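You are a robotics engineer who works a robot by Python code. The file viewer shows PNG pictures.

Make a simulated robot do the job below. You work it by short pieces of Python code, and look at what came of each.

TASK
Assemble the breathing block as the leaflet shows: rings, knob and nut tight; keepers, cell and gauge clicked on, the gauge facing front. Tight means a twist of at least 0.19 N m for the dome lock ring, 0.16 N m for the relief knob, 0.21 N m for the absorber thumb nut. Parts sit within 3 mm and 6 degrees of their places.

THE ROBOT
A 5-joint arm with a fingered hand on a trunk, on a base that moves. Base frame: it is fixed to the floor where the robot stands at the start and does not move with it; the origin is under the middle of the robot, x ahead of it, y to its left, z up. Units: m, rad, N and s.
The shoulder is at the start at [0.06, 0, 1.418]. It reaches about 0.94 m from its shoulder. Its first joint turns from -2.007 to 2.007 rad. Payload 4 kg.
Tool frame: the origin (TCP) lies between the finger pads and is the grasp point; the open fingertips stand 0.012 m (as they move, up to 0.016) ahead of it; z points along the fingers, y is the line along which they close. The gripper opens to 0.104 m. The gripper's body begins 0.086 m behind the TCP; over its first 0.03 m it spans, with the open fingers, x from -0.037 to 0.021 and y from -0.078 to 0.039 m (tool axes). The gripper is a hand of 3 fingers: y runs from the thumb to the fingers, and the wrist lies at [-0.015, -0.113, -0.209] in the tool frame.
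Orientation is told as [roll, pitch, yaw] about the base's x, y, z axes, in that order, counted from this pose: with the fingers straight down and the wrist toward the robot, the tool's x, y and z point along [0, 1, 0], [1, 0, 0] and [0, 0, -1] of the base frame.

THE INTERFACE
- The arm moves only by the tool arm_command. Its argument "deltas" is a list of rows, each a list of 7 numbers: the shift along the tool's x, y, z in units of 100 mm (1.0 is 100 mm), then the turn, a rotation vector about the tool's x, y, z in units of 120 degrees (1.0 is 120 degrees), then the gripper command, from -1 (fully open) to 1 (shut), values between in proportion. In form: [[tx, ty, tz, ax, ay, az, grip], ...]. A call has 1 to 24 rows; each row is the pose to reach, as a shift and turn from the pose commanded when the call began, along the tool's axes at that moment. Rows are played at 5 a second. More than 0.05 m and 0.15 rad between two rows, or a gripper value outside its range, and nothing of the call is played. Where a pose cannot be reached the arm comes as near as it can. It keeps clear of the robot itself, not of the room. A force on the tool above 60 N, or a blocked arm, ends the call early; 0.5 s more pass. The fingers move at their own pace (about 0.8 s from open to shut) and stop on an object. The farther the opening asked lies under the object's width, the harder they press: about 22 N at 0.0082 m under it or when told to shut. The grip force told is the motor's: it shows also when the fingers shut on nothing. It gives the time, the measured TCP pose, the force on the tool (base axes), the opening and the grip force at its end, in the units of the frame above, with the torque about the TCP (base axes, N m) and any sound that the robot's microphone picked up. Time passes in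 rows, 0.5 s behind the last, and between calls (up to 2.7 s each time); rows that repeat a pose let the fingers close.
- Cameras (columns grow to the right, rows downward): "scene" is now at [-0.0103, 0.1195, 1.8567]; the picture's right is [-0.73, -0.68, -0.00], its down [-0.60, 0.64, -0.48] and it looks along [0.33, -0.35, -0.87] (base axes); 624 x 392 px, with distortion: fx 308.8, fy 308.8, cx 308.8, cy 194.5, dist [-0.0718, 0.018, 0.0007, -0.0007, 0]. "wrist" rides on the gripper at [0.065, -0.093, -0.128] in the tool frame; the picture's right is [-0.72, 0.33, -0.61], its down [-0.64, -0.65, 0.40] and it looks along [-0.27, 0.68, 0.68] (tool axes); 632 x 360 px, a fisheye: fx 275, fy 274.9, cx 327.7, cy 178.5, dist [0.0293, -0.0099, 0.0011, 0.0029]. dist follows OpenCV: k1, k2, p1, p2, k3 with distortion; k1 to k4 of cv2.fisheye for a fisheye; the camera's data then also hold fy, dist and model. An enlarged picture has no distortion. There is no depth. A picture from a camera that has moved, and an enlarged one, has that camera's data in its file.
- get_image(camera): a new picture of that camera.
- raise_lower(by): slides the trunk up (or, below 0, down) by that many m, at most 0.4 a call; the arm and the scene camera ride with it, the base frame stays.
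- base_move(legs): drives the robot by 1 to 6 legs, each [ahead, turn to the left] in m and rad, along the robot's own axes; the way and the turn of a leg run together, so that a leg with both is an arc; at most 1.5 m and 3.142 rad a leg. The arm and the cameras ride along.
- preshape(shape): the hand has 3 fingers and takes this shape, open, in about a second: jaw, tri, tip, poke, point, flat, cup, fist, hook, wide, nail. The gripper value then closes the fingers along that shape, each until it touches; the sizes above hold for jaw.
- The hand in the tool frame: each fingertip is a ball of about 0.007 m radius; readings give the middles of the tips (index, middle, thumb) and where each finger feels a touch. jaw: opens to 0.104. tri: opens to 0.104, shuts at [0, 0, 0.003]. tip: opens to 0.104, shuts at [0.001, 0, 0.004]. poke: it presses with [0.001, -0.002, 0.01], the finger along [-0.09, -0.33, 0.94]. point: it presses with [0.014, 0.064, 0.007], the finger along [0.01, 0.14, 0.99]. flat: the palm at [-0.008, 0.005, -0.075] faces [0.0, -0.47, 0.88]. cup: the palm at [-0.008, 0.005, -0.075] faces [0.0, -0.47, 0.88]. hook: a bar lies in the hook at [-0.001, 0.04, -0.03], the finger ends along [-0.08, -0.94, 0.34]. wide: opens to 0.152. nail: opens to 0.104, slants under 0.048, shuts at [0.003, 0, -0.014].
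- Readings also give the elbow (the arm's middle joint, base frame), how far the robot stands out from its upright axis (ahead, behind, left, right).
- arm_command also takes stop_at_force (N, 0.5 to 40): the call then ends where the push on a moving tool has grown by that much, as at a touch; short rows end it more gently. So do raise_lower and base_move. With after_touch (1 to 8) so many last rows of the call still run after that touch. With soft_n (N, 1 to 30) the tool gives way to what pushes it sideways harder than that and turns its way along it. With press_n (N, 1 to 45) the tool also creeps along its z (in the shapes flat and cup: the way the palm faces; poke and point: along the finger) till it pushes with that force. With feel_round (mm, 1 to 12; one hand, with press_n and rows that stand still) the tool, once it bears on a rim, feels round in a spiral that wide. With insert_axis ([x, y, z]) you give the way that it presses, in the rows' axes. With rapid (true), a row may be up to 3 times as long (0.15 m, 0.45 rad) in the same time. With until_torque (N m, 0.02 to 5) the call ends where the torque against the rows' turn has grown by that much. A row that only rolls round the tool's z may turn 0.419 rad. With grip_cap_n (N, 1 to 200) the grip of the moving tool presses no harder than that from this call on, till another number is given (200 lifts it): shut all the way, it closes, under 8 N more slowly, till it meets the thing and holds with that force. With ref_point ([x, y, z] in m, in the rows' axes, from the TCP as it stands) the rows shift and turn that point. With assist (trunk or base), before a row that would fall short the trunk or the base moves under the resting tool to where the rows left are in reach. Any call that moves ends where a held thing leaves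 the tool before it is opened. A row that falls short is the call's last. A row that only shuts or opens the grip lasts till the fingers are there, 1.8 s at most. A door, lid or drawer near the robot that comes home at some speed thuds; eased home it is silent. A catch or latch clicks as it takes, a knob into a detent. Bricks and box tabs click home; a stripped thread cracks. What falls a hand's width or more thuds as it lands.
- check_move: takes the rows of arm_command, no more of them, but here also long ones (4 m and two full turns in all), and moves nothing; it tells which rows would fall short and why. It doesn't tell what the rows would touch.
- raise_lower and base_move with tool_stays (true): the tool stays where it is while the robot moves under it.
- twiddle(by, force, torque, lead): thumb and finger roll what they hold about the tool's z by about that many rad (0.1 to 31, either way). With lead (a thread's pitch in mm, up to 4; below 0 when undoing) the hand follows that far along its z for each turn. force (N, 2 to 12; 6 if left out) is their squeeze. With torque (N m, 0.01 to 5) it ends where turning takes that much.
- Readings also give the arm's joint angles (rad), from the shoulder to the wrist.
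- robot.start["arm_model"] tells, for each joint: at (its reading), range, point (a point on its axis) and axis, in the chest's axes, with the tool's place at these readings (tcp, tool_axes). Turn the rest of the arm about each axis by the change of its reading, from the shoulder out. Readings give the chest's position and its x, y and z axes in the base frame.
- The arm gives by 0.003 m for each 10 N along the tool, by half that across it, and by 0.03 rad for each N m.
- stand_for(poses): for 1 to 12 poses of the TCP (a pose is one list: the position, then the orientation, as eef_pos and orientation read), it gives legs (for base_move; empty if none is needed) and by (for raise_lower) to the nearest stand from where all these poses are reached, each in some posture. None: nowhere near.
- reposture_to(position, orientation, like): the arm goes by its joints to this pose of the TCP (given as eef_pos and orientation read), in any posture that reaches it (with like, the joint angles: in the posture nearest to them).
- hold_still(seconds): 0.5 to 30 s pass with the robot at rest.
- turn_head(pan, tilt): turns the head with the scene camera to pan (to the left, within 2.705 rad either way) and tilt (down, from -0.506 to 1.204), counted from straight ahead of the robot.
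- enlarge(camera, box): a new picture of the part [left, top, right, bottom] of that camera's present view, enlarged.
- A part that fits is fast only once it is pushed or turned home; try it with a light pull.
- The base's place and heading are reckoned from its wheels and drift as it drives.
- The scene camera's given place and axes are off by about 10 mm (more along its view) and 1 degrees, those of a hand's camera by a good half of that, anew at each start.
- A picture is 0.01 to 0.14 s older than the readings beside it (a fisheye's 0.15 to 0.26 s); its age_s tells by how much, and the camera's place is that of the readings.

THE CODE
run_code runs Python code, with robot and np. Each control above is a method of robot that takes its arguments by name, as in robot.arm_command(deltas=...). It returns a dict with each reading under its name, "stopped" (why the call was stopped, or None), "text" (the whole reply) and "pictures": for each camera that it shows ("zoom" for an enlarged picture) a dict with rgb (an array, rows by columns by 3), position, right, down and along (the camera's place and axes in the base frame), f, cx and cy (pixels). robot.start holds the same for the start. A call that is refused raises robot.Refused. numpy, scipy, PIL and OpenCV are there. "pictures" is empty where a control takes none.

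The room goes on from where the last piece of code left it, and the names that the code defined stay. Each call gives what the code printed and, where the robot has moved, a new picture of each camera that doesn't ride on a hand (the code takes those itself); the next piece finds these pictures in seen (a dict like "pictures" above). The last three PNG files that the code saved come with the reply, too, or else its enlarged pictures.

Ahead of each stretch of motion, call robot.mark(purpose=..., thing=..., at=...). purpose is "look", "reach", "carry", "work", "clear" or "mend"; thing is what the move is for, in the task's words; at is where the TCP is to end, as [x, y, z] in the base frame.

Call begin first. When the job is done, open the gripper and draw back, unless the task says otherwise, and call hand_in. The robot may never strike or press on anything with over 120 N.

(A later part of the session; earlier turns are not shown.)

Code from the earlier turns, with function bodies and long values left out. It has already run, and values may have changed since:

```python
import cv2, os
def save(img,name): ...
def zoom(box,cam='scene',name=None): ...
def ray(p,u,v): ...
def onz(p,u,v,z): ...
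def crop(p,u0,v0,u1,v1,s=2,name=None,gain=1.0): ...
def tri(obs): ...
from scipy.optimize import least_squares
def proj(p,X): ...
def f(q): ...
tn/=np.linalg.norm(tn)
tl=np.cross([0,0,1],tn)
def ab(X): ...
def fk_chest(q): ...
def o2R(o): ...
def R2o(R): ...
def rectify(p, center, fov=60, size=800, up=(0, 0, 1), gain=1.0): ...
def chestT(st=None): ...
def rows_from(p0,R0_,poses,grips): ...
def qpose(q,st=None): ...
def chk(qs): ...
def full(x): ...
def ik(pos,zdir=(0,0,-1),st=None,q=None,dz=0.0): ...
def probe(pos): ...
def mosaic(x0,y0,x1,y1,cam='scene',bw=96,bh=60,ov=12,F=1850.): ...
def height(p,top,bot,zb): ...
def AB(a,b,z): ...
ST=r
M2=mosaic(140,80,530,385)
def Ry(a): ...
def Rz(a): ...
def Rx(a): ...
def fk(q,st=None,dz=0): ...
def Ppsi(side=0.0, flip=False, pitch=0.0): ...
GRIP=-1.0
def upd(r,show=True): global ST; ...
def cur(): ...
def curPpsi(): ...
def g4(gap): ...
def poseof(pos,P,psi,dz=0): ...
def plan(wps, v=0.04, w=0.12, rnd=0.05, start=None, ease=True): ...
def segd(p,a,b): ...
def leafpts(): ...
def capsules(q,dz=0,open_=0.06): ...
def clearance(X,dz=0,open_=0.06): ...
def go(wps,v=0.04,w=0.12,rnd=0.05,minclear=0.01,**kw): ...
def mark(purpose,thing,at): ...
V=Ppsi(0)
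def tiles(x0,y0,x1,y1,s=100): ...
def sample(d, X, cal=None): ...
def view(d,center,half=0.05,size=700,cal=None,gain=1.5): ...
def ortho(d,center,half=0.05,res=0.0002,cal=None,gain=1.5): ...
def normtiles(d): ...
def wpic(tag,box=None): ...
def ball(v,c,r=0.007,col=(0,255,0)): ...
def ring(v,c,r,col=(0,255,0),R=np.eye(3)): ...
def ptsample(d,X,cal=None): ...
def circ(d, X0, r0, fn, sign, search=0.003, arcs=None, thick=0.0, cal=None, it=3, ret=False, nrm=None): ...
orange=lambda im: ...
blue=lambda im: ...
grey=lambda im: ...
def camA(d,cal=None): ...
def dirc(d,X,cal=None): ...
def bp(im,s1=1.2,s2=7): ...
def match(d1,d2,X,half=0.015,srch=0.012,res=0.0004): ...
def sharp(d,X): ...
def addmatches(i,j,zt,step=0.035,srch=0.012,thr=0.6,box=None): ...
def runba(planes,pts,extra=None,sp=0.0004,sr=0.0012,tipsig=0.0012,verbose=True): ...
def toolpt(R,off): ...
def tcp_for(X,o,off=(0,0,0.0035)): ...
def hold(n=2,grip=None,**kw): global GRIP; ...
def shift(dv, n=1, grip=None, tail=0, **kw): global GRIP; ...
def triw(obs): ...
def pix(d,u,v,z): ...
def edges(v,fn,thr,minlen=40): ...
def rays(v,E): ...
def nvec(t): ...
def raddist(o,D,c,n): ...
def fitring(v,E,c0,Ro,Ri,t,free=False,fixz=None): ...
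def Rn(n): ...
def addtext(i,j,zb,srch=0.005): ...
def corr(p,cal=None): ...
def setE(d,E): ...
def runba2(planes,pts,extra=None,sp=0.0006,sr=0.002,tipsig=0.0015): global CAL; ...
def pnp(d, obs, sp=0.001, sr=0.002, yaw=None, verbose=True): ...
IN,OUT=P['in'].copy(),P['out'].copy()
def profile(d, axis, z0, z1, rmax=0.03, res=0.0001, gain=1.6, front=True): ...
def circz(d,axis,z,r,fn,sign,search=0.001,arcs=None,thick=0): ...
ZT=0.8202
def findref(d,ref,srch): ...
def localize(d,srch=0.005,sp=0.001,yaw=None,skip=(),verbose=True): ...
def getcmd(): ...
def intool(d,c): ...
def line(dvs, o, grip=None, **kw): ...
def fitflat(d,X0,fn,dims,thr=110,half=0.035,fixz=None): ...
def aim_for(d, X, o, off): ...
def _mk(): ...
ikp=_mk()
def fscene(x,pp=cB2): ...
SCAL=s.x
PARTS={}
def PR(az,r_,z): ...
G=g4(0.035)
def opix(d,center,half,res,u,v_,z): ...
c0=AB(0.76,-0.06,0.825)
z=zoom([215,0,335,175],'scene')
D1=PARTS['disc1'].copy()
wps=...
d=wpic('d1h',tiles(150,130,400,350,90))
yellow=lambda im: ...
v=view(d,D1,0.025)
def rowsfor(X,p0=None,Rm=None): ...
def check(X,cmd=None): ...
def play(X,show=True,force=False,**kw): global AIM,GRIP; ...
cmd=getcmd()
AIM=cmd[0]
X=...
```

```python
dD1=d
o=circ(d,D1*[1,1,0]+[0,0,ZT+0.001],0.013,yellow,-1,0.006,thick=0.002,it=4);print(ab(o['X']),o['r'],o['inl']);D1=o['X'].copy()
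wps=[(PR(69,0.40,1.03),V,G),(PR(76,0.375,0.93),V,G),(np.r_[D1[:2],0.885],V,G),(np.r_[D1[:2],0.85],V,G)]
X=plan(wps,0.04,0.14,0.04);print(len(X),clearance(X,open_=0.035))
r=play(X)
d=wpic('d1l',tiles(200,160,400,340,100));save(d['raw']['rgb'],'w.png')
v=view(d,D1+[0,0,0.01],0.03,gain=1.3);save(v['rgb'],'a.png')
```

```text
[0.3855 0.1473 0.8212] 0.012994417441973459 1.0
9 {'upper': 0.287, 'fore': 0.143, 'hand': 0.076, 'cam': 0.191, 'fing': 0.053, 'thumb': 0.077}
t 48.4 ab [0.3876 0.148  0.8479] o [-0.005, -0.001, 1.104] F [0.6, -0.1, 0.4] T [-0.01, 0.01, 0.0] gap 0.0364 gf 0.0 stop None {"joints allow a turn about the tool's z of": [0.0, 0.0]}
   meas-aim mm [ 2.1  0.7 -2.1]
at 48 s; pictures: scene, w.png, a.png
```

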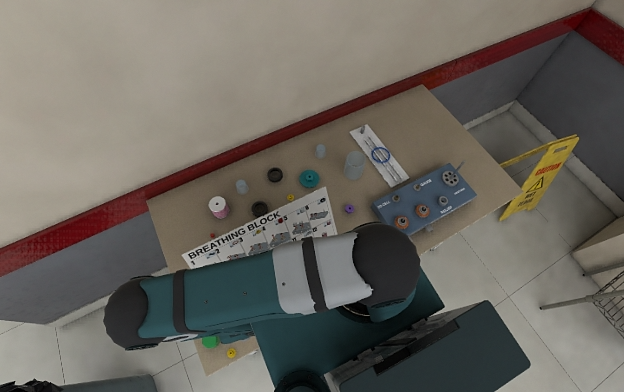

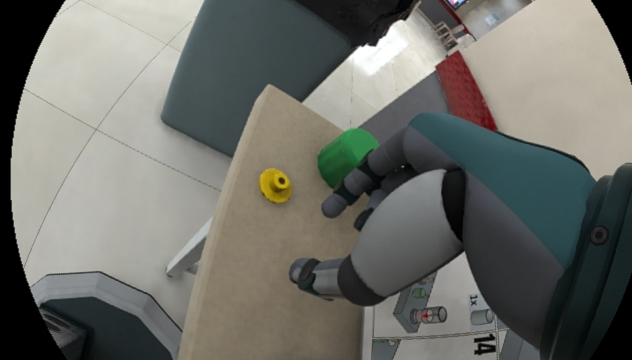

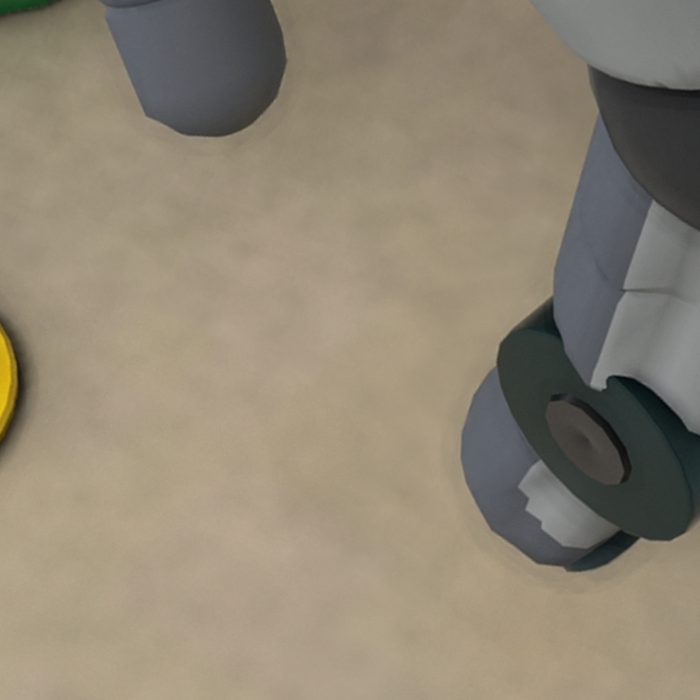

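```python
print(ST['text'])
print(np.array([np.r_[ab(x[:3]),x[3:]] for x in X]))
o=circ(d,pix(d,276,186,ZT+0.001),0.013,yellow,-1,0.004,thick=0.002,it=4,arcs=[(40,320)]);print(ab(o['X']),o['r'],o['inl'])
Z=mosaic(185,320,281,380)
a_=view(dict(raw=Z,z=[]),AB(0.40,0.19,0.83),0.09,600,cal=SCAL)['rgb'];b_=view(dict(raw=M2,z=[]),AB(0.40,0.19,0.83),0.09,600,cal=SCAL)['rgb']
save(np.hstack([b_,a_]),'a.png')
```

```text
t: 48.4
eef_pos: [0.4078, 0.0762, 0.8479]
orientation: [-0.005, -0.001, 1.104]
force: [0.6, -0.1, 0.4]
torque: [-0.01, 0.01, 0.0]
finger_gap: 0.0364
gripper_force: 0.0
shape: tip
fingertips: [[0.0004, 0.0253, 0.005], [-0.0095, -0.0033, -0.0469], [0.0, -0.0259, 0.0033]]
joint angles: [-1.316, 1.567, 0.0, 2.108, 0.0, -1.183, -0.005]
elbow: [0.4397, 0.1024, 1.3802]
joints allow a turn about the tool's z of: [0.0, 0.0]
trunk travel left (down, up): [-0.931, 0.059]
robot x, y, heading: [0.2229, -0.191, -0.216]
stands out: [0.286, 0.286, 0.407, 0.326]
chest position: [0.2252, -0.1901, 1.4179]
chest axes: [[0.977, -0.2134, -0.0001], [0.2134, 0.977, -0.0002], [0.0001, 0.0002, 1.0]]
head pan, tilt: [-0.45, 1.1]
[[ 0.4739  0.2045  1.067   2.4938 -0.0021  0.3269]
 [ 0.4611  0.2181  1.0367  2.4952 -0.0006  0.3269]
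 [ 0.4456  0.2217  1.0048  2.4957  0.      0.3269]
 [ 0.429   0.2191  0.9732  2.4957  0.      0.3269]
 [ 0.4129  0.2124  0.9422  2.4957  0.      0.3269]
 [ 0.3999  0.1924  0.916   2.4957  0.      0.3269]
 [ 0.3909  0.1647  0.8954  2.4957  0.      0.3269]
 [ 0.3855  0.1473  0.8661  2.4957  0.      0.3269]
 [ 0.3855  0.1473  0.85    2.4957  0.      0.3269]]
[0.3612 0.1831 0.8212] 0.01289947762887344 0.9354838709677419
at 48 s; pictures: a.png
```

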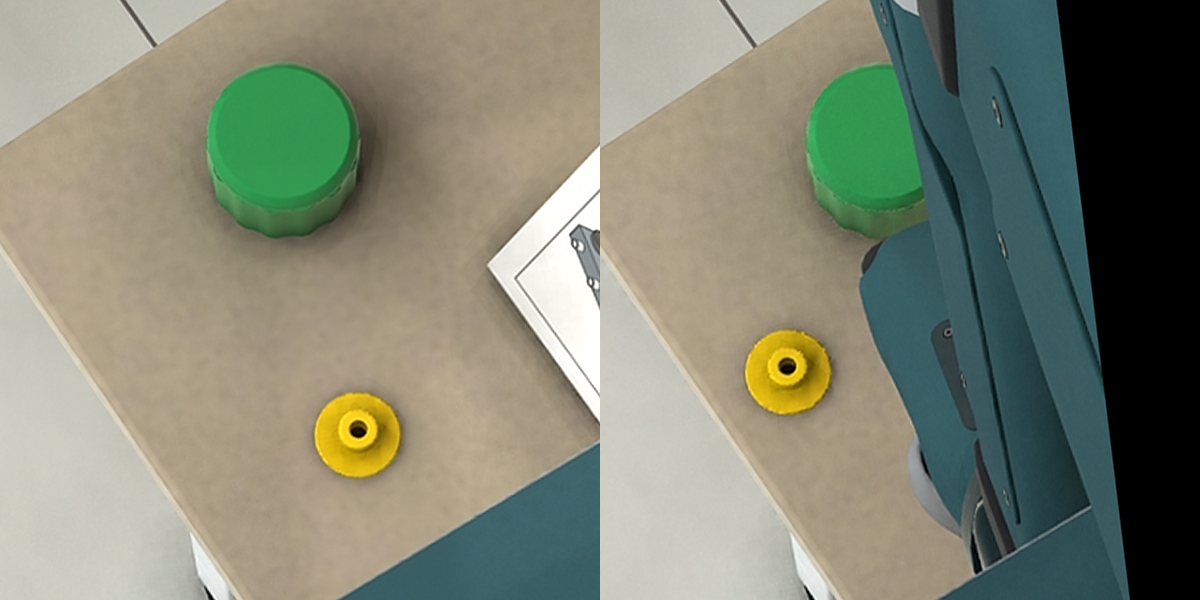

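```python
D1=o['X'].copy()
d['z']+=[zoom([245,150,315,220],'wrist')];normtiles(d)
save(profile(d,D1,0.81,0.845,0.018,0.00006,gain=1.2),'b.png')
v=view(d,D1+[0,0,0.004],0.02,gain=1.2);save(v['rgb'],'a.png')
print(circz(d,D1,0.831,0.0029,grey,1,0.0015))
mark('mend','yellow disc',D1)
t1=aim_for(d,np.r_[D1[:2],0.848],V,(0,0,0.004))
r=go([((AIM+t1)/2+[0,0,0.008],V,G),(t1,V,G)],v=0.018)
d=wpic('d1l2',tiles(230,170,380,320,80))
v=view(d,D1+[0,0,0.012],0.03,gain=1.3);save(v['rgb'],'c.png')
```

```text
(np.float64(0.83), np.float64(0.00272), 0.00016, 1.0)
t 49.7 ab [0.3601 0.1832 0.8541] o [0.001, 0.001, 1.215] F [-0.3, -0.5, 0.0] T [0.04, 0.0, 0.02] gap 0.0364 gf 0.0 stop None {"joints allow a turn about the tool's z of": [0.0, 0.0]}
   meas-aim mm [1.  0.8 0. ]
at 50 s; pictures: scene, b.png, a.png, c.png
```

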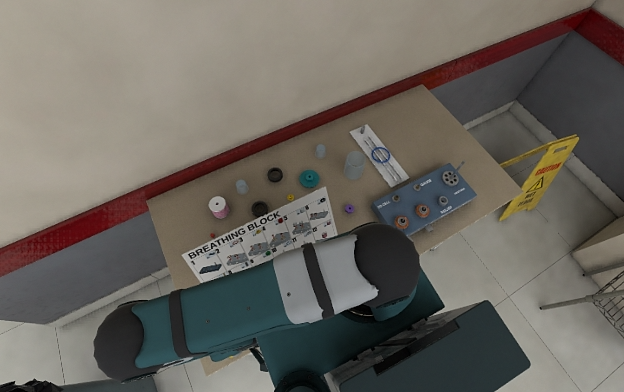

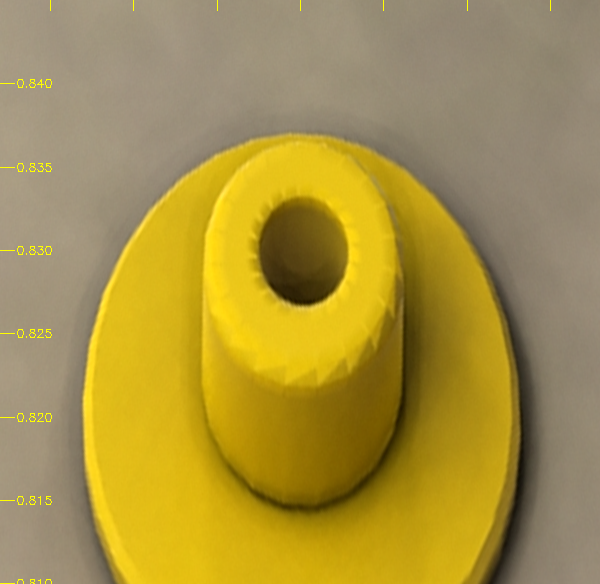

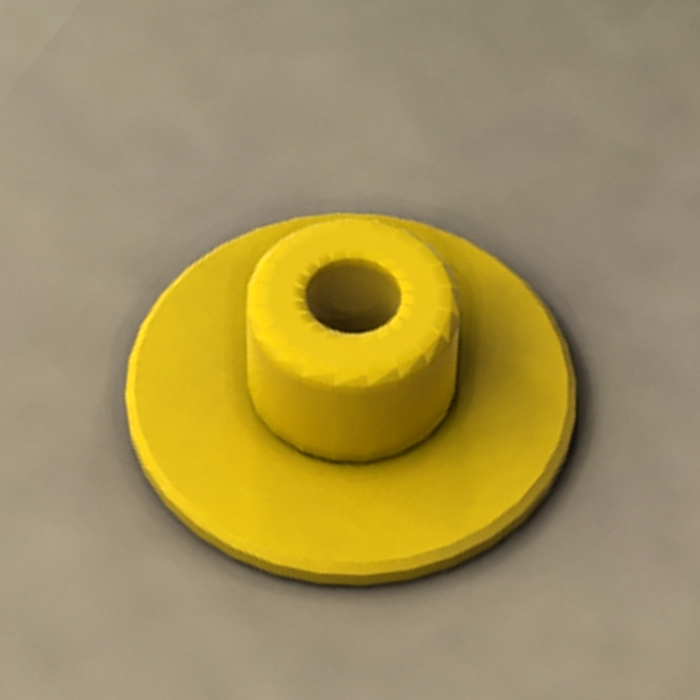

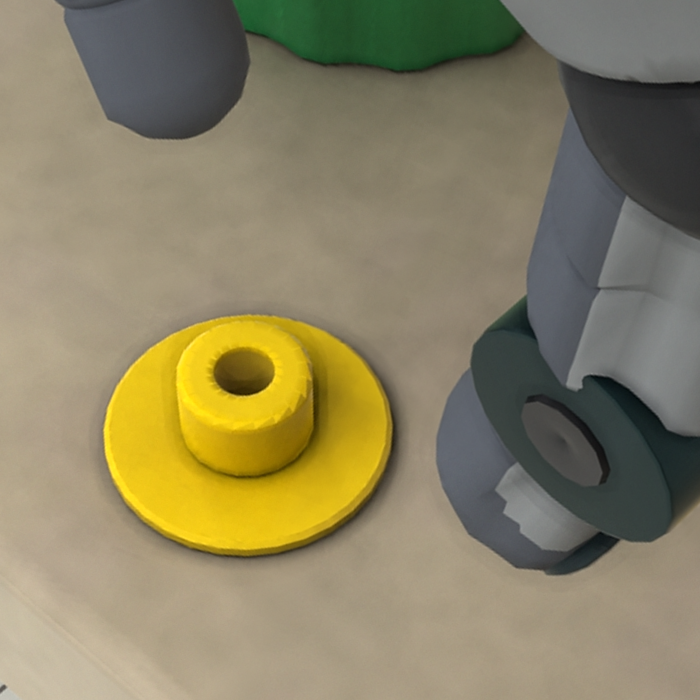

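```python
def monoc(d,X0,r0,fn,sign,search=0.003,arcs=None,thick=0):
    o=circ(d,X0,r0,fn,sign,search,arcs,thick,it=4);O,A=camA(d);return O+A@o['dirc']*r0/o['ang'],o
Xm,o=monoc(d,D1,0.013,yellow,-1,0.004,[(50,310)],0.002);print('mono',ab(Xm),'plane',ab(o['X']),o['r'],o['inl'])
oh=circ(d,o['X']+[0,0,0.009],0.0027,grey,1,0.0015);print('hole',ab(oh['X']),oh['r'])
D1=o['X'].copy()
G=g4(0.031)
t1=aim_for(d,np.r_[D1[:2],ZT+0.007],V,(0,-0.0005,0.004));print('expected touch aim',ab(t1))
r=go([(t1+[0,0,0.005],V,G)],v=0.01,show=False)
r=line([[0,0,-0.0012*i] for i in range(1,9)],V,stop_at_force=2)
print(ab(AIM),ST['fingertips'])
d=wpic('d1t',tiles(270,180,380,290,110))
Xm,o=monoc(d,D1,0.013,yellow,-1,0.003,[(50,170),(250,310)],0.002);print('mono',ab(Xm),intool(d,Xm)*1000,'plane',ab(o['X']),intool(d,o['X'])*1000,o['r'],o['inl'])
v=view(d,D1+[0,0,0.006],0.028,gain=1.3);save(v['rgb'],'c.png')
```

```text
mono [0.3556 0.1785 0.8312] plane [0.3608 0.1834 0.8212] 0.013874807265635595 0.19540229885057472
hole [0.3607 0.1837 0.8302] 0.0028650970637494485
expected touch aim [0.3599 0.1831 0.8312]
t 52.3 ab [0.3596 0.1842 0.8316] o [0.001, -0.001, 1.215] F [-0.4, -0.7, 0.9] T [0.02, -0.03, -0.03] gap 0.0325 gf 0.1 stop stopped in row 5: the force on the tool changed by as much as was asked; the commanded pose now lies on the row's line, as far along as the tool got {'touch': [[0.0035, 0.0251, 0.0116], None, None], "joints allow a turn about the tool's z of": [0.0, 0.0], 'stopped in row 5': "the force on the tool changed by as much as was asked; the commanded pose now lies on the row's line, as far along as the tool got"}
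   meas-aim mm [-0.3  1.2  5. ]
[0.3595 0.1831 0.8326] [[0.0005, 0.0226, 0.0044], [-0.009, -0.0038, -0.0471], [-0.0006, -0.0236, 0.0034]]
mono [0.3542 0.1777 0.831 ] [ 4.1479 -7.4252  0.6068] plane [0.36   0.1832 0.8212] [-0.6004 -0.9805 10.3984] 0.013992953935621378 0.2833333333333333
at 52 s; pictures: scene, c.png
```

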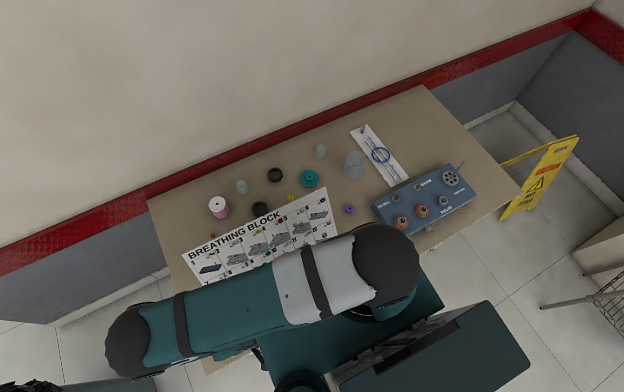

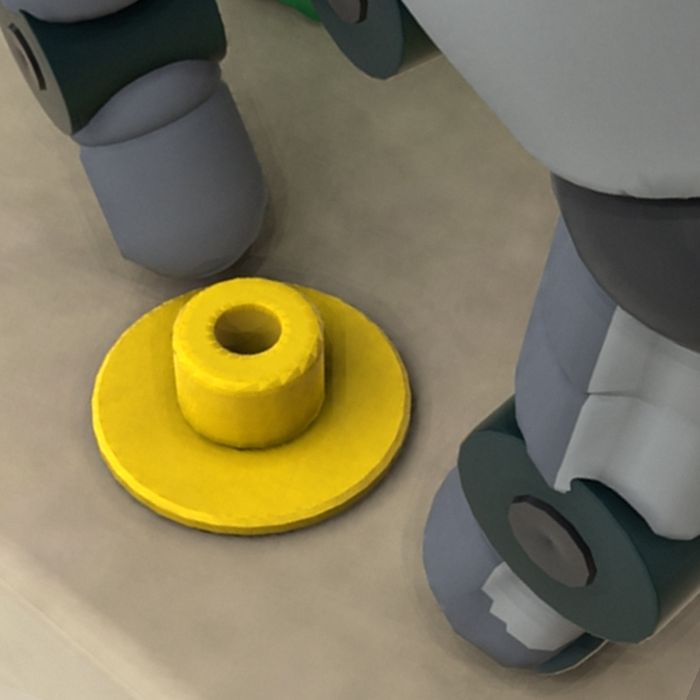

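```python
VD=Ppsi(0,pitch=0.035)
mark('reach','yellow disc',D1)
R=cur()[1];dl=R@np.array([-0.0005,-0.0004,0])
r=line([dl+[0,0,0.0006]],VD,show=False)
r=hold(1,grip=1.0,grip_cap_n=5)
print(ST['fingertips'])
mark('carry','yellow disc',OUT)
r=line([[0,0,0.004],[0,0,0.012],[0,0,0.022]],VD)
d=wpic('d1g',tiles(280,190,370,280,110))
v=view(d,d['p']+d['R']@[0,0,0.007],0.025,gain=1.3);save(v['rgb'],'c.png')
```

```text
t 54.9 ab [0.3588 0.1808 0.8325] o [0.001, -0.033, 1.212] F [0.4, 0.3, 0.1] T [-0.01, -0.01, -0.01] gap 0.0002 gf 4.3 stop None {'mean force': [0.09, -0.06, 0.01], "joints allow a turn about the tool's z of": [0.0, 0.0]}
[[0.0029, 0.0018, 0.0028], [-0.0091, -0.0048, -0.0519], [-0.0003, -0.0105, 0.0031]]
t 57.4 ab [0.3593 0.1819 0.8546] o [0.001, -0.033, 1.212] F [0.9, -0.2, 0.3] T [-0.02, -0.03, -0.01] gap 0.0002 gf 5.1 stop None {"joints allow a turn about the tool's z of": [0.0, 0.0]}
   meas-aim mm [-0.6 -0.7 -0.6]
at 58 s; pictures: scene, c.png
```

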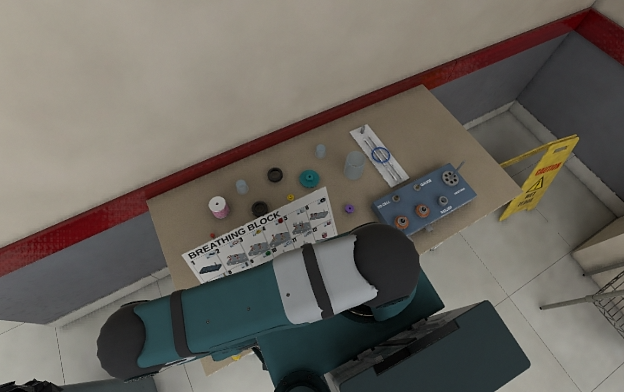

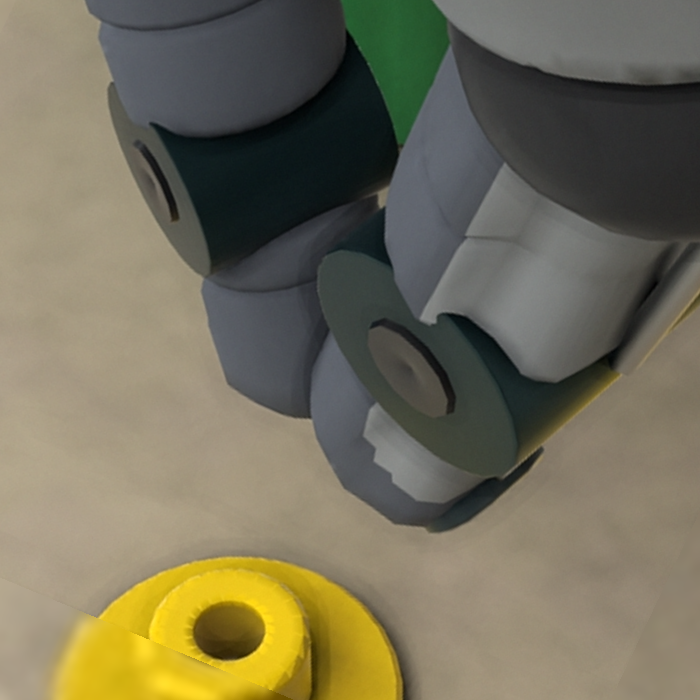

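```python
d=wpic('d1m',tiles(240,200,350,310,110)+[[200,160,400,360]]);save(d['raw']['rgb'],'w.png')
save(ortho(d,D1,0.04,0.00012,gain=1.2),'a.png')
print(ST['fingertips'])
```

```text
[[0.002, 0.001, 0.003], [-0.0093, -0.0028, -0.0549], [0.0001, -0.0093, 0.002]]
at 61 s; pictures: w.png, a.png
```

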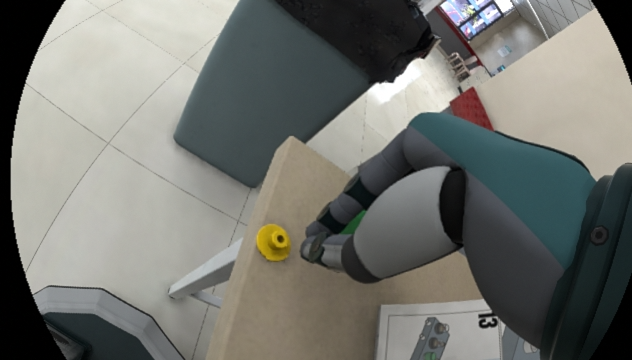

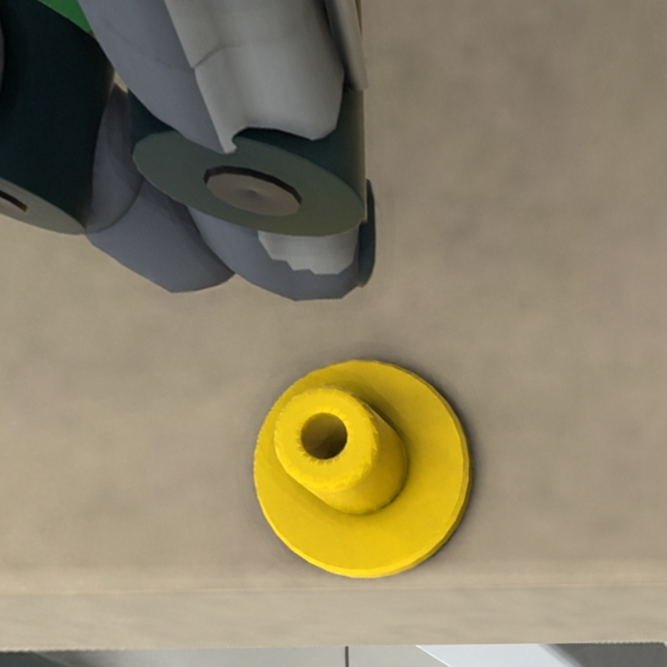

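```python
def holepos(d,X0,z,r=0.0027,s=0.002):
    o=circ(d,[X0[0],X0[1],z],r,grey,1,s,it=4);return o['X'],o['r'],o['inl']
Xh,rh,inl=holepos(d,opix(d,D1,0.04,0.00012,324,436,ZT+0.01),ZT+0.01);print(ab(Xh),rh,inl)
mark('mend','yellow disc',AB(0.375,0.18,0.834))
a0=aim_for(d,np.r_[Xh[:2],ZT+0.0103],V,(-0.018,-0.004,0.003))
xdir=poseof(a0,*V)[0][:,0];print(ab(a0),ab(xdir))
r=go([(np.r_[a0[:2],AIM[2]],V,1),(a0,V,1)],v=0.014,rnd=0.008,show=False)
r=go([(a0-xdir*0.05,V,1)],v=0.008,stop_at_force=4)
d=wpic('d1p',tiles(270,180,380,290,110));save(d['raw']['rgb'],'w.png')
```

```text
[0.3445 0.1798 0.8302] 0.002642012838119046 1.0
[0.3274 0.1859 0.8341] [-0.9968  0.0808 -0.    ]
t 68.1 ab [0.3772 0.1823 0.8336] o [0.0, 0.001, 1.16] F [-0.2, 0.2, 0.2] T [-0.01, 0.01, 0.01] gap 0.0002 gf 5.2 stop None {"joints allow a turn about the tool's z of": [0.0, 0.0]}
   meas-aim mm [-0.1  0.4 -0.5]
at 69 s; pictures: scene, w.png
```

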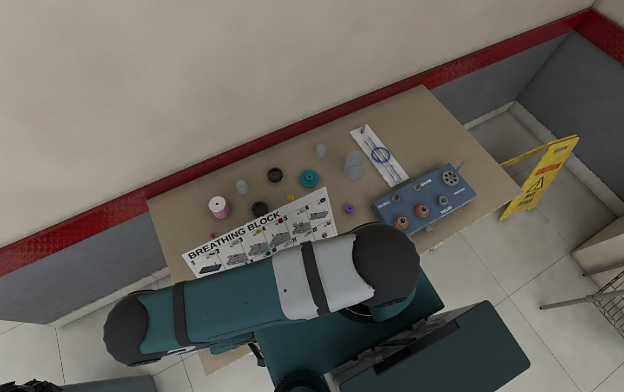

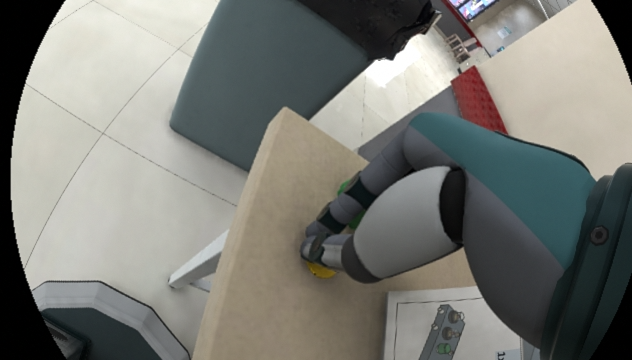

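```python
mark('reach','yellow disc',AB(0.389,0.175,0.834))
r=go([(AIM+xdir*0.003+[0,0,0.015],V,1),(AB(0.385,0.172,0.885),V,1)],v=0.025,rnd=0.01,show=False)
r=upd(robot.preshape(shape='tri'));GRIP=-1.0;print(r['fingertips'])
d=wpic('d1q',tiles(200,220,320,330,120))
save(d['raw']['rgb'],'w.png')
```

```text
t 73.0 ab [0.3856 0.1717 0.8849] o [-0.005, 0.002, 1.132] F [0.5, 0.3, 0.5] T [-0.02, -0.05, -0.02] gap 0.0943 gf 0.0 stop None {}
[[0.0079, 0.053, 0.0046], [-0.0091, 0.0496, 0.0046], [-0.0007, -0.056, 0.0026]]
at 74 s; pictures: scene, w.png
```

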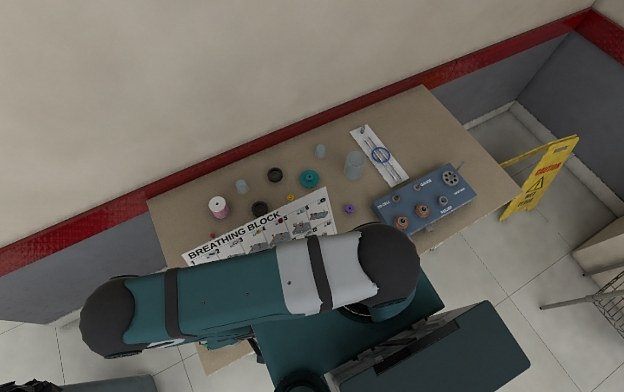

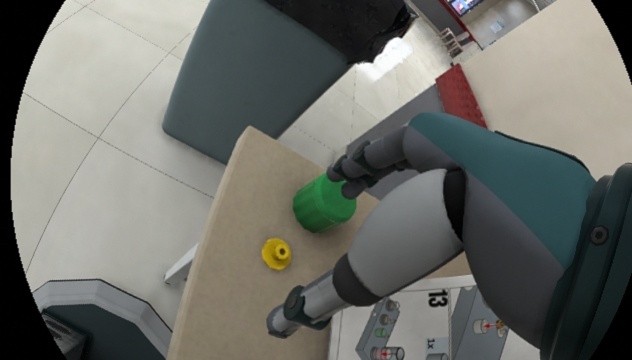

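```python
Xh,rh,inl=holepos(d,pix(d,283,252,ZT+0.01),ZT+0.01);print(ab(Xh),rh,inl)
d['z']+=[zoom([280,160,370,245],'wrist')];normtiles(d);dKn=d
green=lambda im:(im[...,1]-(im[...,0]+im[...,2])/2)/(im.sum(-1)+20)*300
o=circ(d,AB(0.418,0.232,ZT),0.022,green,-1,0.006,arcs=[(100,260)],it=4);print('knob base',ab(o['X']),o['r'],o['inl']);PARTS['knob']=o['X'].copy()
save(profile(d,o['X'],0.80,0.89,0.03,0.00015),'b.png')
G=g4(0.024)
a0=aim_for(d,np.r_[Xh[:2],ZT+0.0085],V,(-0.001,0.0,0.004))
r=go([(a0+[0,0,0.04],V,G),(a0+[0,0,0.016],V,G)],v=0.012)
print(ST['fingertips'])
d=wpic('d1r',tiles(260,170,390,300,130))
v=view(d,Xh+[0,0,0.008],0.035,gain=1.3);save(v['rgb'],'c.png')
```

```text
[0.3894 0.1726 0.8302] 0.0026541763310229064 1.0
knob base [0.4168 0.2271 0.8202] 0.023031025053276193 0.5283018867924528
t 79.5 ab [0.3859 0.1703 0.8469] o [-0.001, 0.001, 1.127] F [0.3, 0.8, 1.3] T [0.01, -0.01, -0.01] gap 0.0274 gf 0.2 stop None {"joints allow a turn about the tool's z of": [0.0, 0.0]}
   meas-aim mm [-1.9 -2.8 -1.9]
[[0.0093, 0.0211, 0.0037], [-0.0097, 0.0199, 0.0041], [-0.0004, -0.0219, 0.0027]]
at 80 s; pictures: scene, b.png, c.png
```

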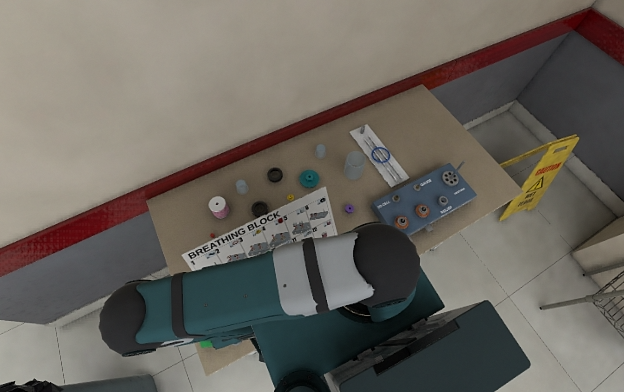

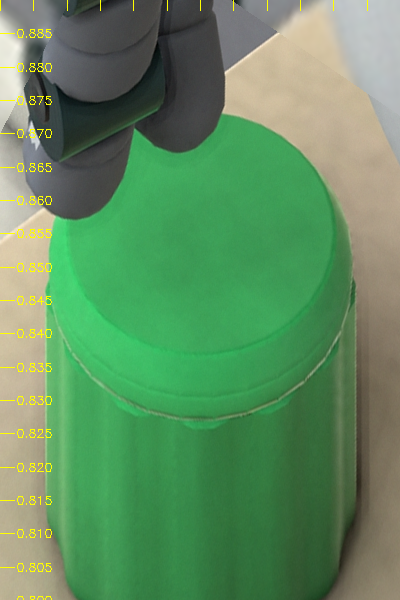

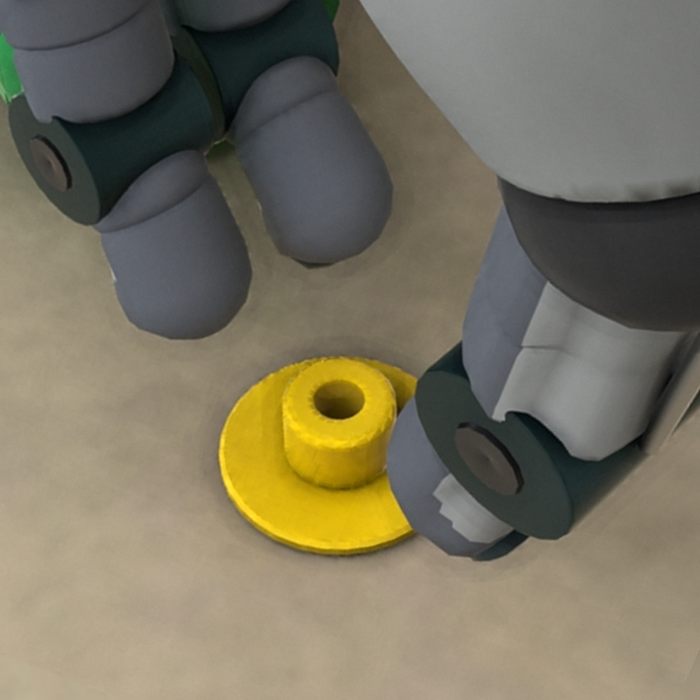

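```python
Xh,rh,inl=holepos(d,Xh,ZT+0.01,s=0.003);print(ab(Xh),rh,inl,intool(d,Xh)*1000)
VD=Ppsi(0,pitch=0.04)
G=g4(0.013)
a0=aim_for(d,np.r_[Xh[:2],ZT+0.0087],VD,(-0.0003,0.0015,0.0035));print(ab(a0),ab(AIM))
r=go([(a0+[0,0,0.011],VD,G)],v=0.004);print(ST['fingertips'])
d=wpic('d1s',tiles(280,180,380,280,130))
Xh,rh,inl=holepos(d,Xh,ZT+0.01,s=0.003);print(ab(Xh),rh,inl,intool(d,Xh)*1000)
v=view(d,Xh+[0,0,0.004],0.03,gain=1.3);save(v['rgb'],'c.png')
```

```text
[0.3891 0.1728 0.8302] 0.002640841669714773 1.0 [-2.3392  3.2417 16.6991]
[0.3902 0.1741 0.8342] [0.3878 0.1731 0.8488]
t 81.0 ab [0.3905 0.1748 0.8445] o [-0.001, -0.037, 1.12] F [1.1, 0.2, -0.2] T [0.0, 0.0, 0.0] gap 0.0159 gf 0.1 stop None {"joints allow a turn about the tool's z of": [0.0, 0.0]}
   meas-aim mm [ 0.3  0.7 -0.7]
[[0.0085, 0.0151, 0.0038], [-0.0082, 0.0141, 0.0032], [-0.0002, -0.0131, 0.0015]]
[0.3891 0.175  0.8302] 0.0018442666986913847 0.5916666666666667 [ 1.3958 -0.7498 14.2807]
at 81 s; pictures: scene, c.png
```

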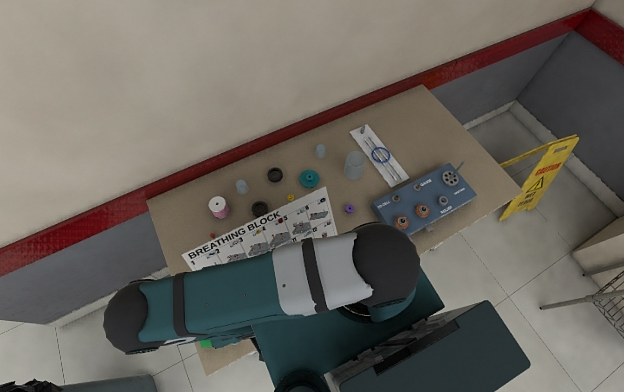

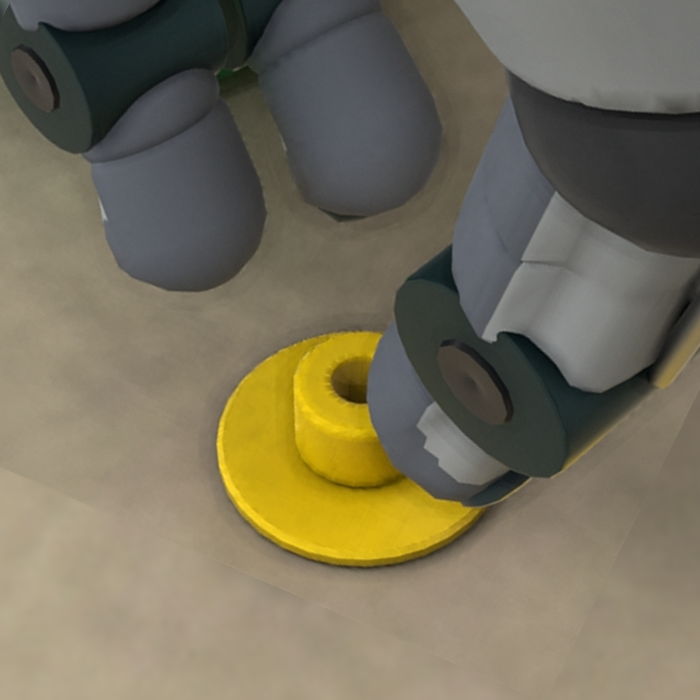

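```python
Bch=lambda im:im[...,2]-0.35*im[...,1]
o=circ(d,np.r_[0.3891*tn[:2]+0.1728*tl[:2],ZT+0.001],0.013,Bch,1,0.0025,arcs=[(20,220)],thick=0.002,it=4);print(ab(o['X']),o['r'],o['inl'],intool(d,o['X'])*1000)
v=view(d,o['X'],0.02,gain=1.3)
for z_,r_ in [(0,0.013),(0.002,0.013),(0.002,0.006),(0.01,0.0052),(0.01,0.0027)]: ring(v,np.r_[o['X'][:2],ZT+z_],r_)
save(v['rgb'],'c.png')
```

```text
[0.3896 0.174  0.8212] 0.012735930758347521 1.0 [ 0.7302 -1.8532 23.2466]
at 81 s; pictures: c.png
```

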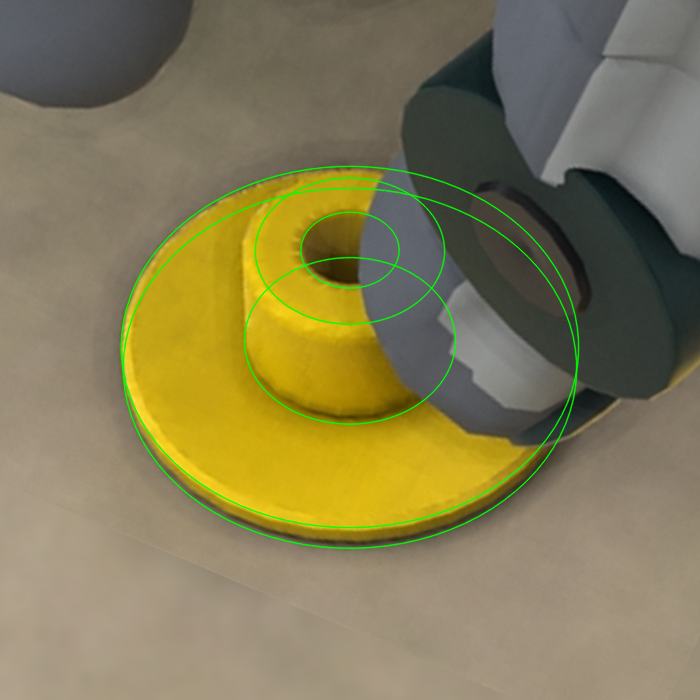

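```python
VD=Ppsi(0,pitch=0.07)
Dc=o['X'].copy()
a0=aim_for(d,np.r_[Dc[:2],ZT+0.0086],VD,(0.0,0.0023,0.0027));print(ab(a0),ab(AIM))
r=play(np.array([np.r_[a0+[0,0,z_],VD,G] for z_ in (0.009,0.006,0.003,0.0018,0.0008,0.0)]),stop_at_force=2)
print(ST['fingertips'])
r=hold(1,grip=g4(0.001),grip_cap_n=5);print(ST['fingertips'])
d=wpic('d1u',tiles(280,180,380,280,130))
v=view(d,Dc+[0,0,0.006],0.028,gain=1.3);save(v['rgb'],'c.png')
```

```text
[0.3886 0.171  0.8321] [0.3902 0.1741 0.8452]
t 82.7 ab [0.3883 0.1709 0.8333] o [0.0, -0.065, 1.119] F [-0.7, 0.5, 0.9] T [-0.04, -0.01, -0.02] gap 0.012 gf 0.1 stop stopped in row 6: the force on the tool changed by as much as was asked; the commanded pose now lies on the row's line, as far along as the tool got {'touch': [None, None, [0.0036, -0.0184, 0.0123]], "joints allow a turn about the tool's z of": [0.0, 0.0], 'stopped in row 6': "the force on the tool changed by as much as was asked; the commanded pose now lies on the row's line, as far along as the tool got"}
   meas-aim mm [-0.3 -0.1  1.2]
[[0.0089, 0.0144, 0.0034], [-0.0092, 0.0132, 0.004], [-0.0002, -0.0153, 0.0035]]
t 83.8 ab [0.3883 0.1707 0.8333] o [0.0, -0.065, 1.119] F [-0.1, 0.3, 0.7] T [-0.01, 0.02, -0.03] gap 0.0032 gf 4.5 stop None {'mean force': [-0.14, 0.21, 0.65], 'touch': [[0.004, 0.0065, 0.0065], [-0.0039, 0.0059, 0.0043], [0.0, -0.0045, 0.0043]], "joints allow a turn about the tool's z of": [0.0, 0.0]}
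[[0.0095, 0.0079, 0.0045], [-0.0092, 0.0093, 0.0041], [0.0004, -0.0096, 0.0032]]
at 84 s; pictures: scene, c.png
```

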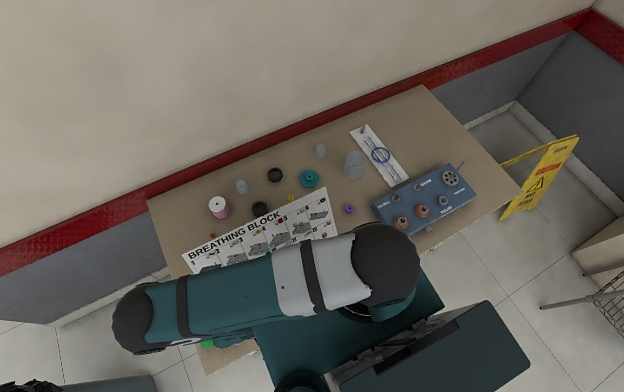

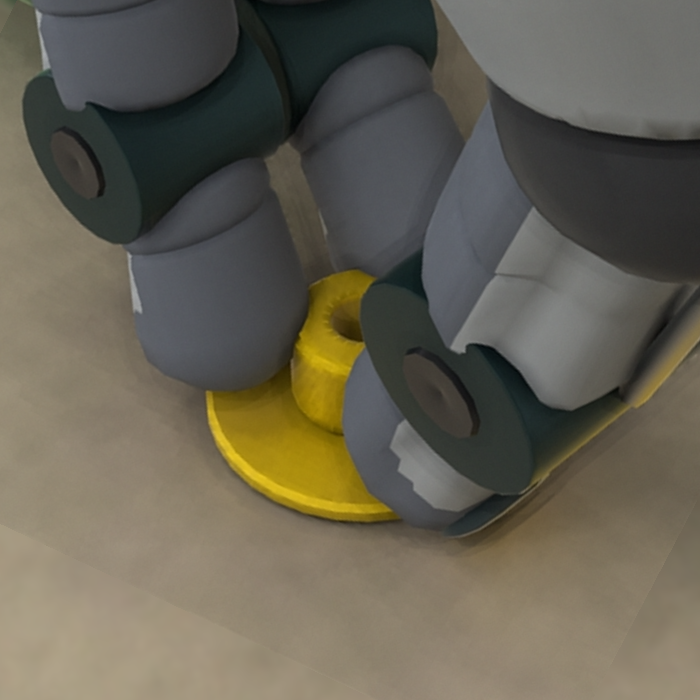

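```python
mark('carry','yellow disc',OUT)
r=line([[0,0,0.003],[0,0,0.010],[0,0,0.02],[0,0,0.035],[0,0,0.05]],VD);print(ST['fingertips'])
d=wpic('d1v',tiles(280,180,380,280,130))
v=view(d,d['p']+d['R']@[0,0,0.007],0.025,gain=1.3);save(v['rgb'],'c.png')
```

```text
t 85.2 ab [0.3892 0.1699 0.8848] o [0.0, -0.065, 1.119] F [0.7, 0.1, 0.0] T [-0.03, 0.02, -0.02] gap 0.0037 gf 4.5 stop None {'touch': [[0.0046, 0.0064, 0.0039], [-0.0037, 0.005, 0.004], [0.0003, -0.004, 0.0035]], "joints allow a turn about the tool's z of": [0.0, 0.0]}
   meas-aim mm [ 0.9 -1.   1.6]
[[0.0095, 0.0079, 0.0045], [-0.0092, 0.0083, 0.0024], [0.0004, -0.0096, 0.0032]]
at 85 s; pictures: scene, c.png
```

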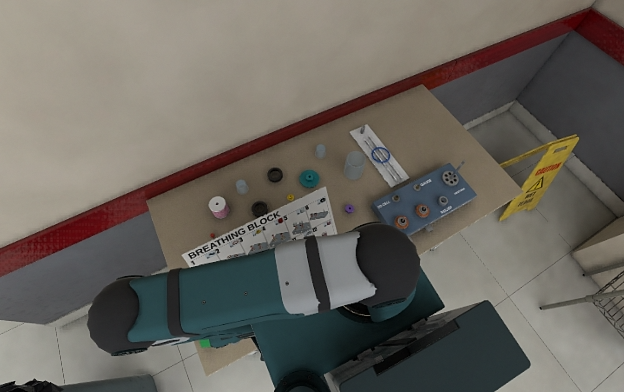

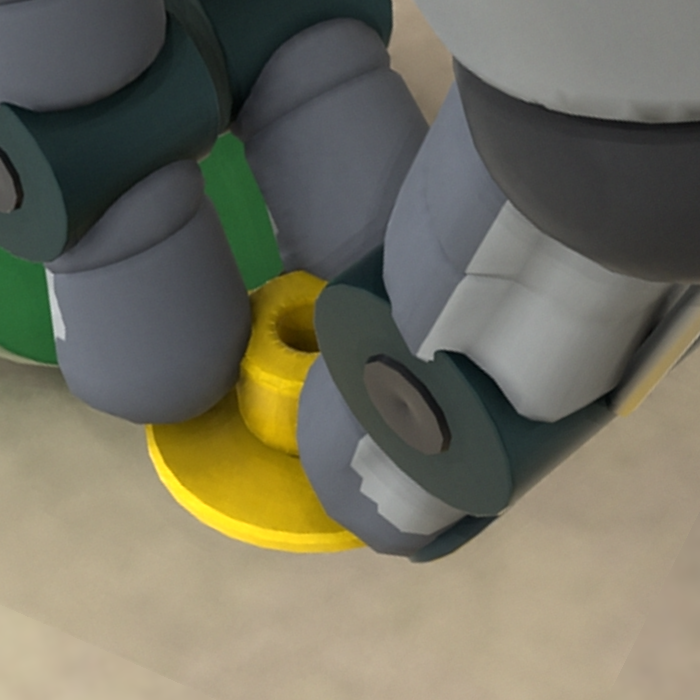

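```python
from scipy.ndimage import map_coordinates
def fitrev(v,c0,circles,n0=(0,0,1),srch=(14,7,4,3),csig=(0.003,0.003,0.003),nsig=0.08,draw=True,lines=(),extra=None):
    # circles: (r,h,arcs,fn,sign) about an axis through c0; arcs in degrees: 0 far, 90 left, 180 near. lines: (r,h0,h1,side(+1 left),fn,sign) side silhouettes
    c0=np.array(c0,float);n0=np.array(n0,float);o=v['position'];vd=c0-o;a0=np.arctan2(vd[1],vd[0]);im=v['rgb'].astype(np.float32)
    items=[]
    for r_,h,arcs,fn,sg in circles:
        for lo,hi_ in arcs:
            for t in np.radians(np.arange(lo,hi_,max(2,min(10,0.025/r_)))): items.append((r_,h,t,fn,sg,0))
    for r_,h0,h1,sd,fn,sg in lines:
        for h in np.arange(h0,h1,0.0006): items.append((r_,h,sd,fn,sg,1))
    fs={id(it[3]):cv2.GaussianBlur(it[3](im).astype(np.float32),(0,0),1.0) for it in items}
    rr=np.array([it[0] for it in items]);hh=np.array([it[1] for it in items]);tt=np.array([it[2] for it in items],float);ln=np.array([it[5] for it in items])>0
    def pts(x):
        c=c0+x[:3];n=n0+np.r_[x[3:5]*20,0];n/=np.linalg.norm(n);R_=Rn(n);t=tt+a0
        if ln.any():
            w_=R_.T@(c-o);dist=np.hypot(w_[0],w_[1]);t=np.where(ln,np.arctan2(w_[1],w_[0])+tt*(np.pi/2+np.arcsin(np.clip(rr/dist,0,1))),t)
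        P_=np.stack([rr*np.cos(t),rr*np.sin(t),hh],1);T_=np.stack([-np.sin(t),np.cos(t),0*t],1);T_[ln]=[0,0,1];Rad=np.stack([np.cos(t),np.sin(t),0*t],1)
        uv=proj(v,c+P_@R_.T);tg=proj(v,c+(P_+T_*1e-4)@R_.T)-uv;rd=proj(v,c+(P_+Rad*1e-4)@R_.T)-uv
        nr=np.stack([tg[:,1],-tg[:,0]],1);nr/=np.linalg.norm(nr,axis=1)[:,None];nr*=np.sign((nr*rd).sum(1))[:,None]
        return uv,nr,c,n
    x=np.zeros(5);pxmm=v['f']/np.linalg.norm(vd)/1000
    for S in srch:
        uv,nr,_,_=pts(x);ss=np.arange(-S,S+0.01,0.25);E=np.zeros_like(uv);W=np.zeros(len(uv))
        for i,it in enumerate(items):
            q=uv[i]+ss[:,None]*nr[i];f_=map_coordinates(fs[id(it[3])],[q[:,1],q[:,0]],order=1,mode='nearest');g=np.gradient(f_);g=g*it[4] if it[4] else np.abs(g)
            j=g.argmax();E[i]=q[j];W[i]=1.0 if (0<j<len(ss)-1 and g[j]>0.08) else 0
        def f(x):
            u2,_,c,n=pts(x);e=((u2-E)*nr).sum(1)*W/pxmm/0.15
            return np.r_[np.sign(e)*np.sqrt((S/3)**2*np.log1p((e/(S/3))**2)),x[:3]/np.array(csig),x[3:]*20/nsig,extra(c,n) if extra else []]
        s=least_squares(f,x,x_scale=1e-3);x=s.x
    uv,nr,c,n=pts(x);e=np.abs(((uv-E)*nr).sum(1))/pxmm;sd=np.sqrt(np.diag(np.linalg.inv(s.jac.T@s.jac)))
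    if draw:
        for p_,w_,e_ in zip(uv,W,e): cv2.circle(v['rgb'],(int(p_[0]*16),int(p_[1]*16)),20,(0,255,0) if w_ and e_<0.2 else (255,0,255),-1,cv2.LINE_AA,4)
    return c,n,dict(inl=round(float(((e<0.2)&(W>0)).mean()),2),sd=(sd[:3]*1000).round(2),nsd=(sd[3:]*20).round(3))
Gch=lambda im:im[...,1]
DISC=[(0.0128,0.0002,[(110,205)],Bch,1),(0.0027,0.010,[(10,200)],Gch,1),(0.006,0.002,[(120,190)],Gch,0)]
def fitdisc(d,c0,n0=(0,0,1)):
    v=view(d,np.array(c0)+[0,0,0.005],0.02,gain=1.2);c,n,info=fitrev(v,c0,DISC,n0,srch=(22,10,6,4),csig=(0.001,0.001,0.001));return c,n,info,v
c,n,info,v=fitdisc(d,d['p']+d['R']@[0.0003,0.0012,0.0035]-[0,0,0.009]);print(intool(d,c)*1000,ab(n),d['R'].T@n,info)
save(v['rgb'],'c.png')
```

```text
[ 1.9193 -0.5515 12.9754] [0.1134 0.0899 0.9895] [-0.0851  0.1811 -0.9798] {'inl': 0.55, 'sd': array([0.43, 0.38, 0.54]), 'nsd': array([0.014, 0.024])}
at 85 s; pictures: c.png
```

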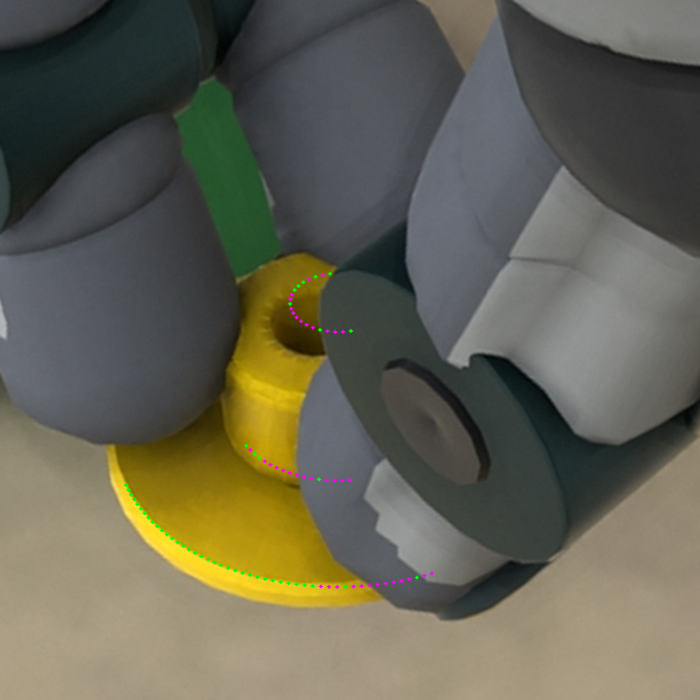

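```python
BG=lambda im:im[...,2]/(im[...,1]+10)*100
DISC=[(0.0129,0.0002,[(100,190)],BG,1),(0.0027,0.010,[(20,170)],Gch,1),(0.006,0.002,[(125,165)],Gch,0)]
def fitdisc(d,c0,n0=(0,0,1),srch=(25,12,6,4)):
    v=view(d,np.array(c0)+[0,0,0.005],0.02,gain=1.2);c,n,info=fitrev(v,c0,DISC,n0,srch=srch,csig=(0.001,0.001,0.001));return c,n,info,v
c,n,info,v=fitdisc(d,d['p']+d['R']@[0.0015,0.0002,0.0045]-[0,0,0.009]);print(intool(d,c)*1000,ab(n),d['R'].T@n,info)
save(v['rgb'],'c.png')
```

```text
[ 1.6857  0.5176 14.012 ] [-0.045   0.0505  0.9977] [ 0.057   0.1013 -0.9932] {'inl': 0.89, 'sd': array([0.32, 0.28, 0.46]), 'nsd': array([0.015, 0.018])}
at 85 s; pictures: c.png
```

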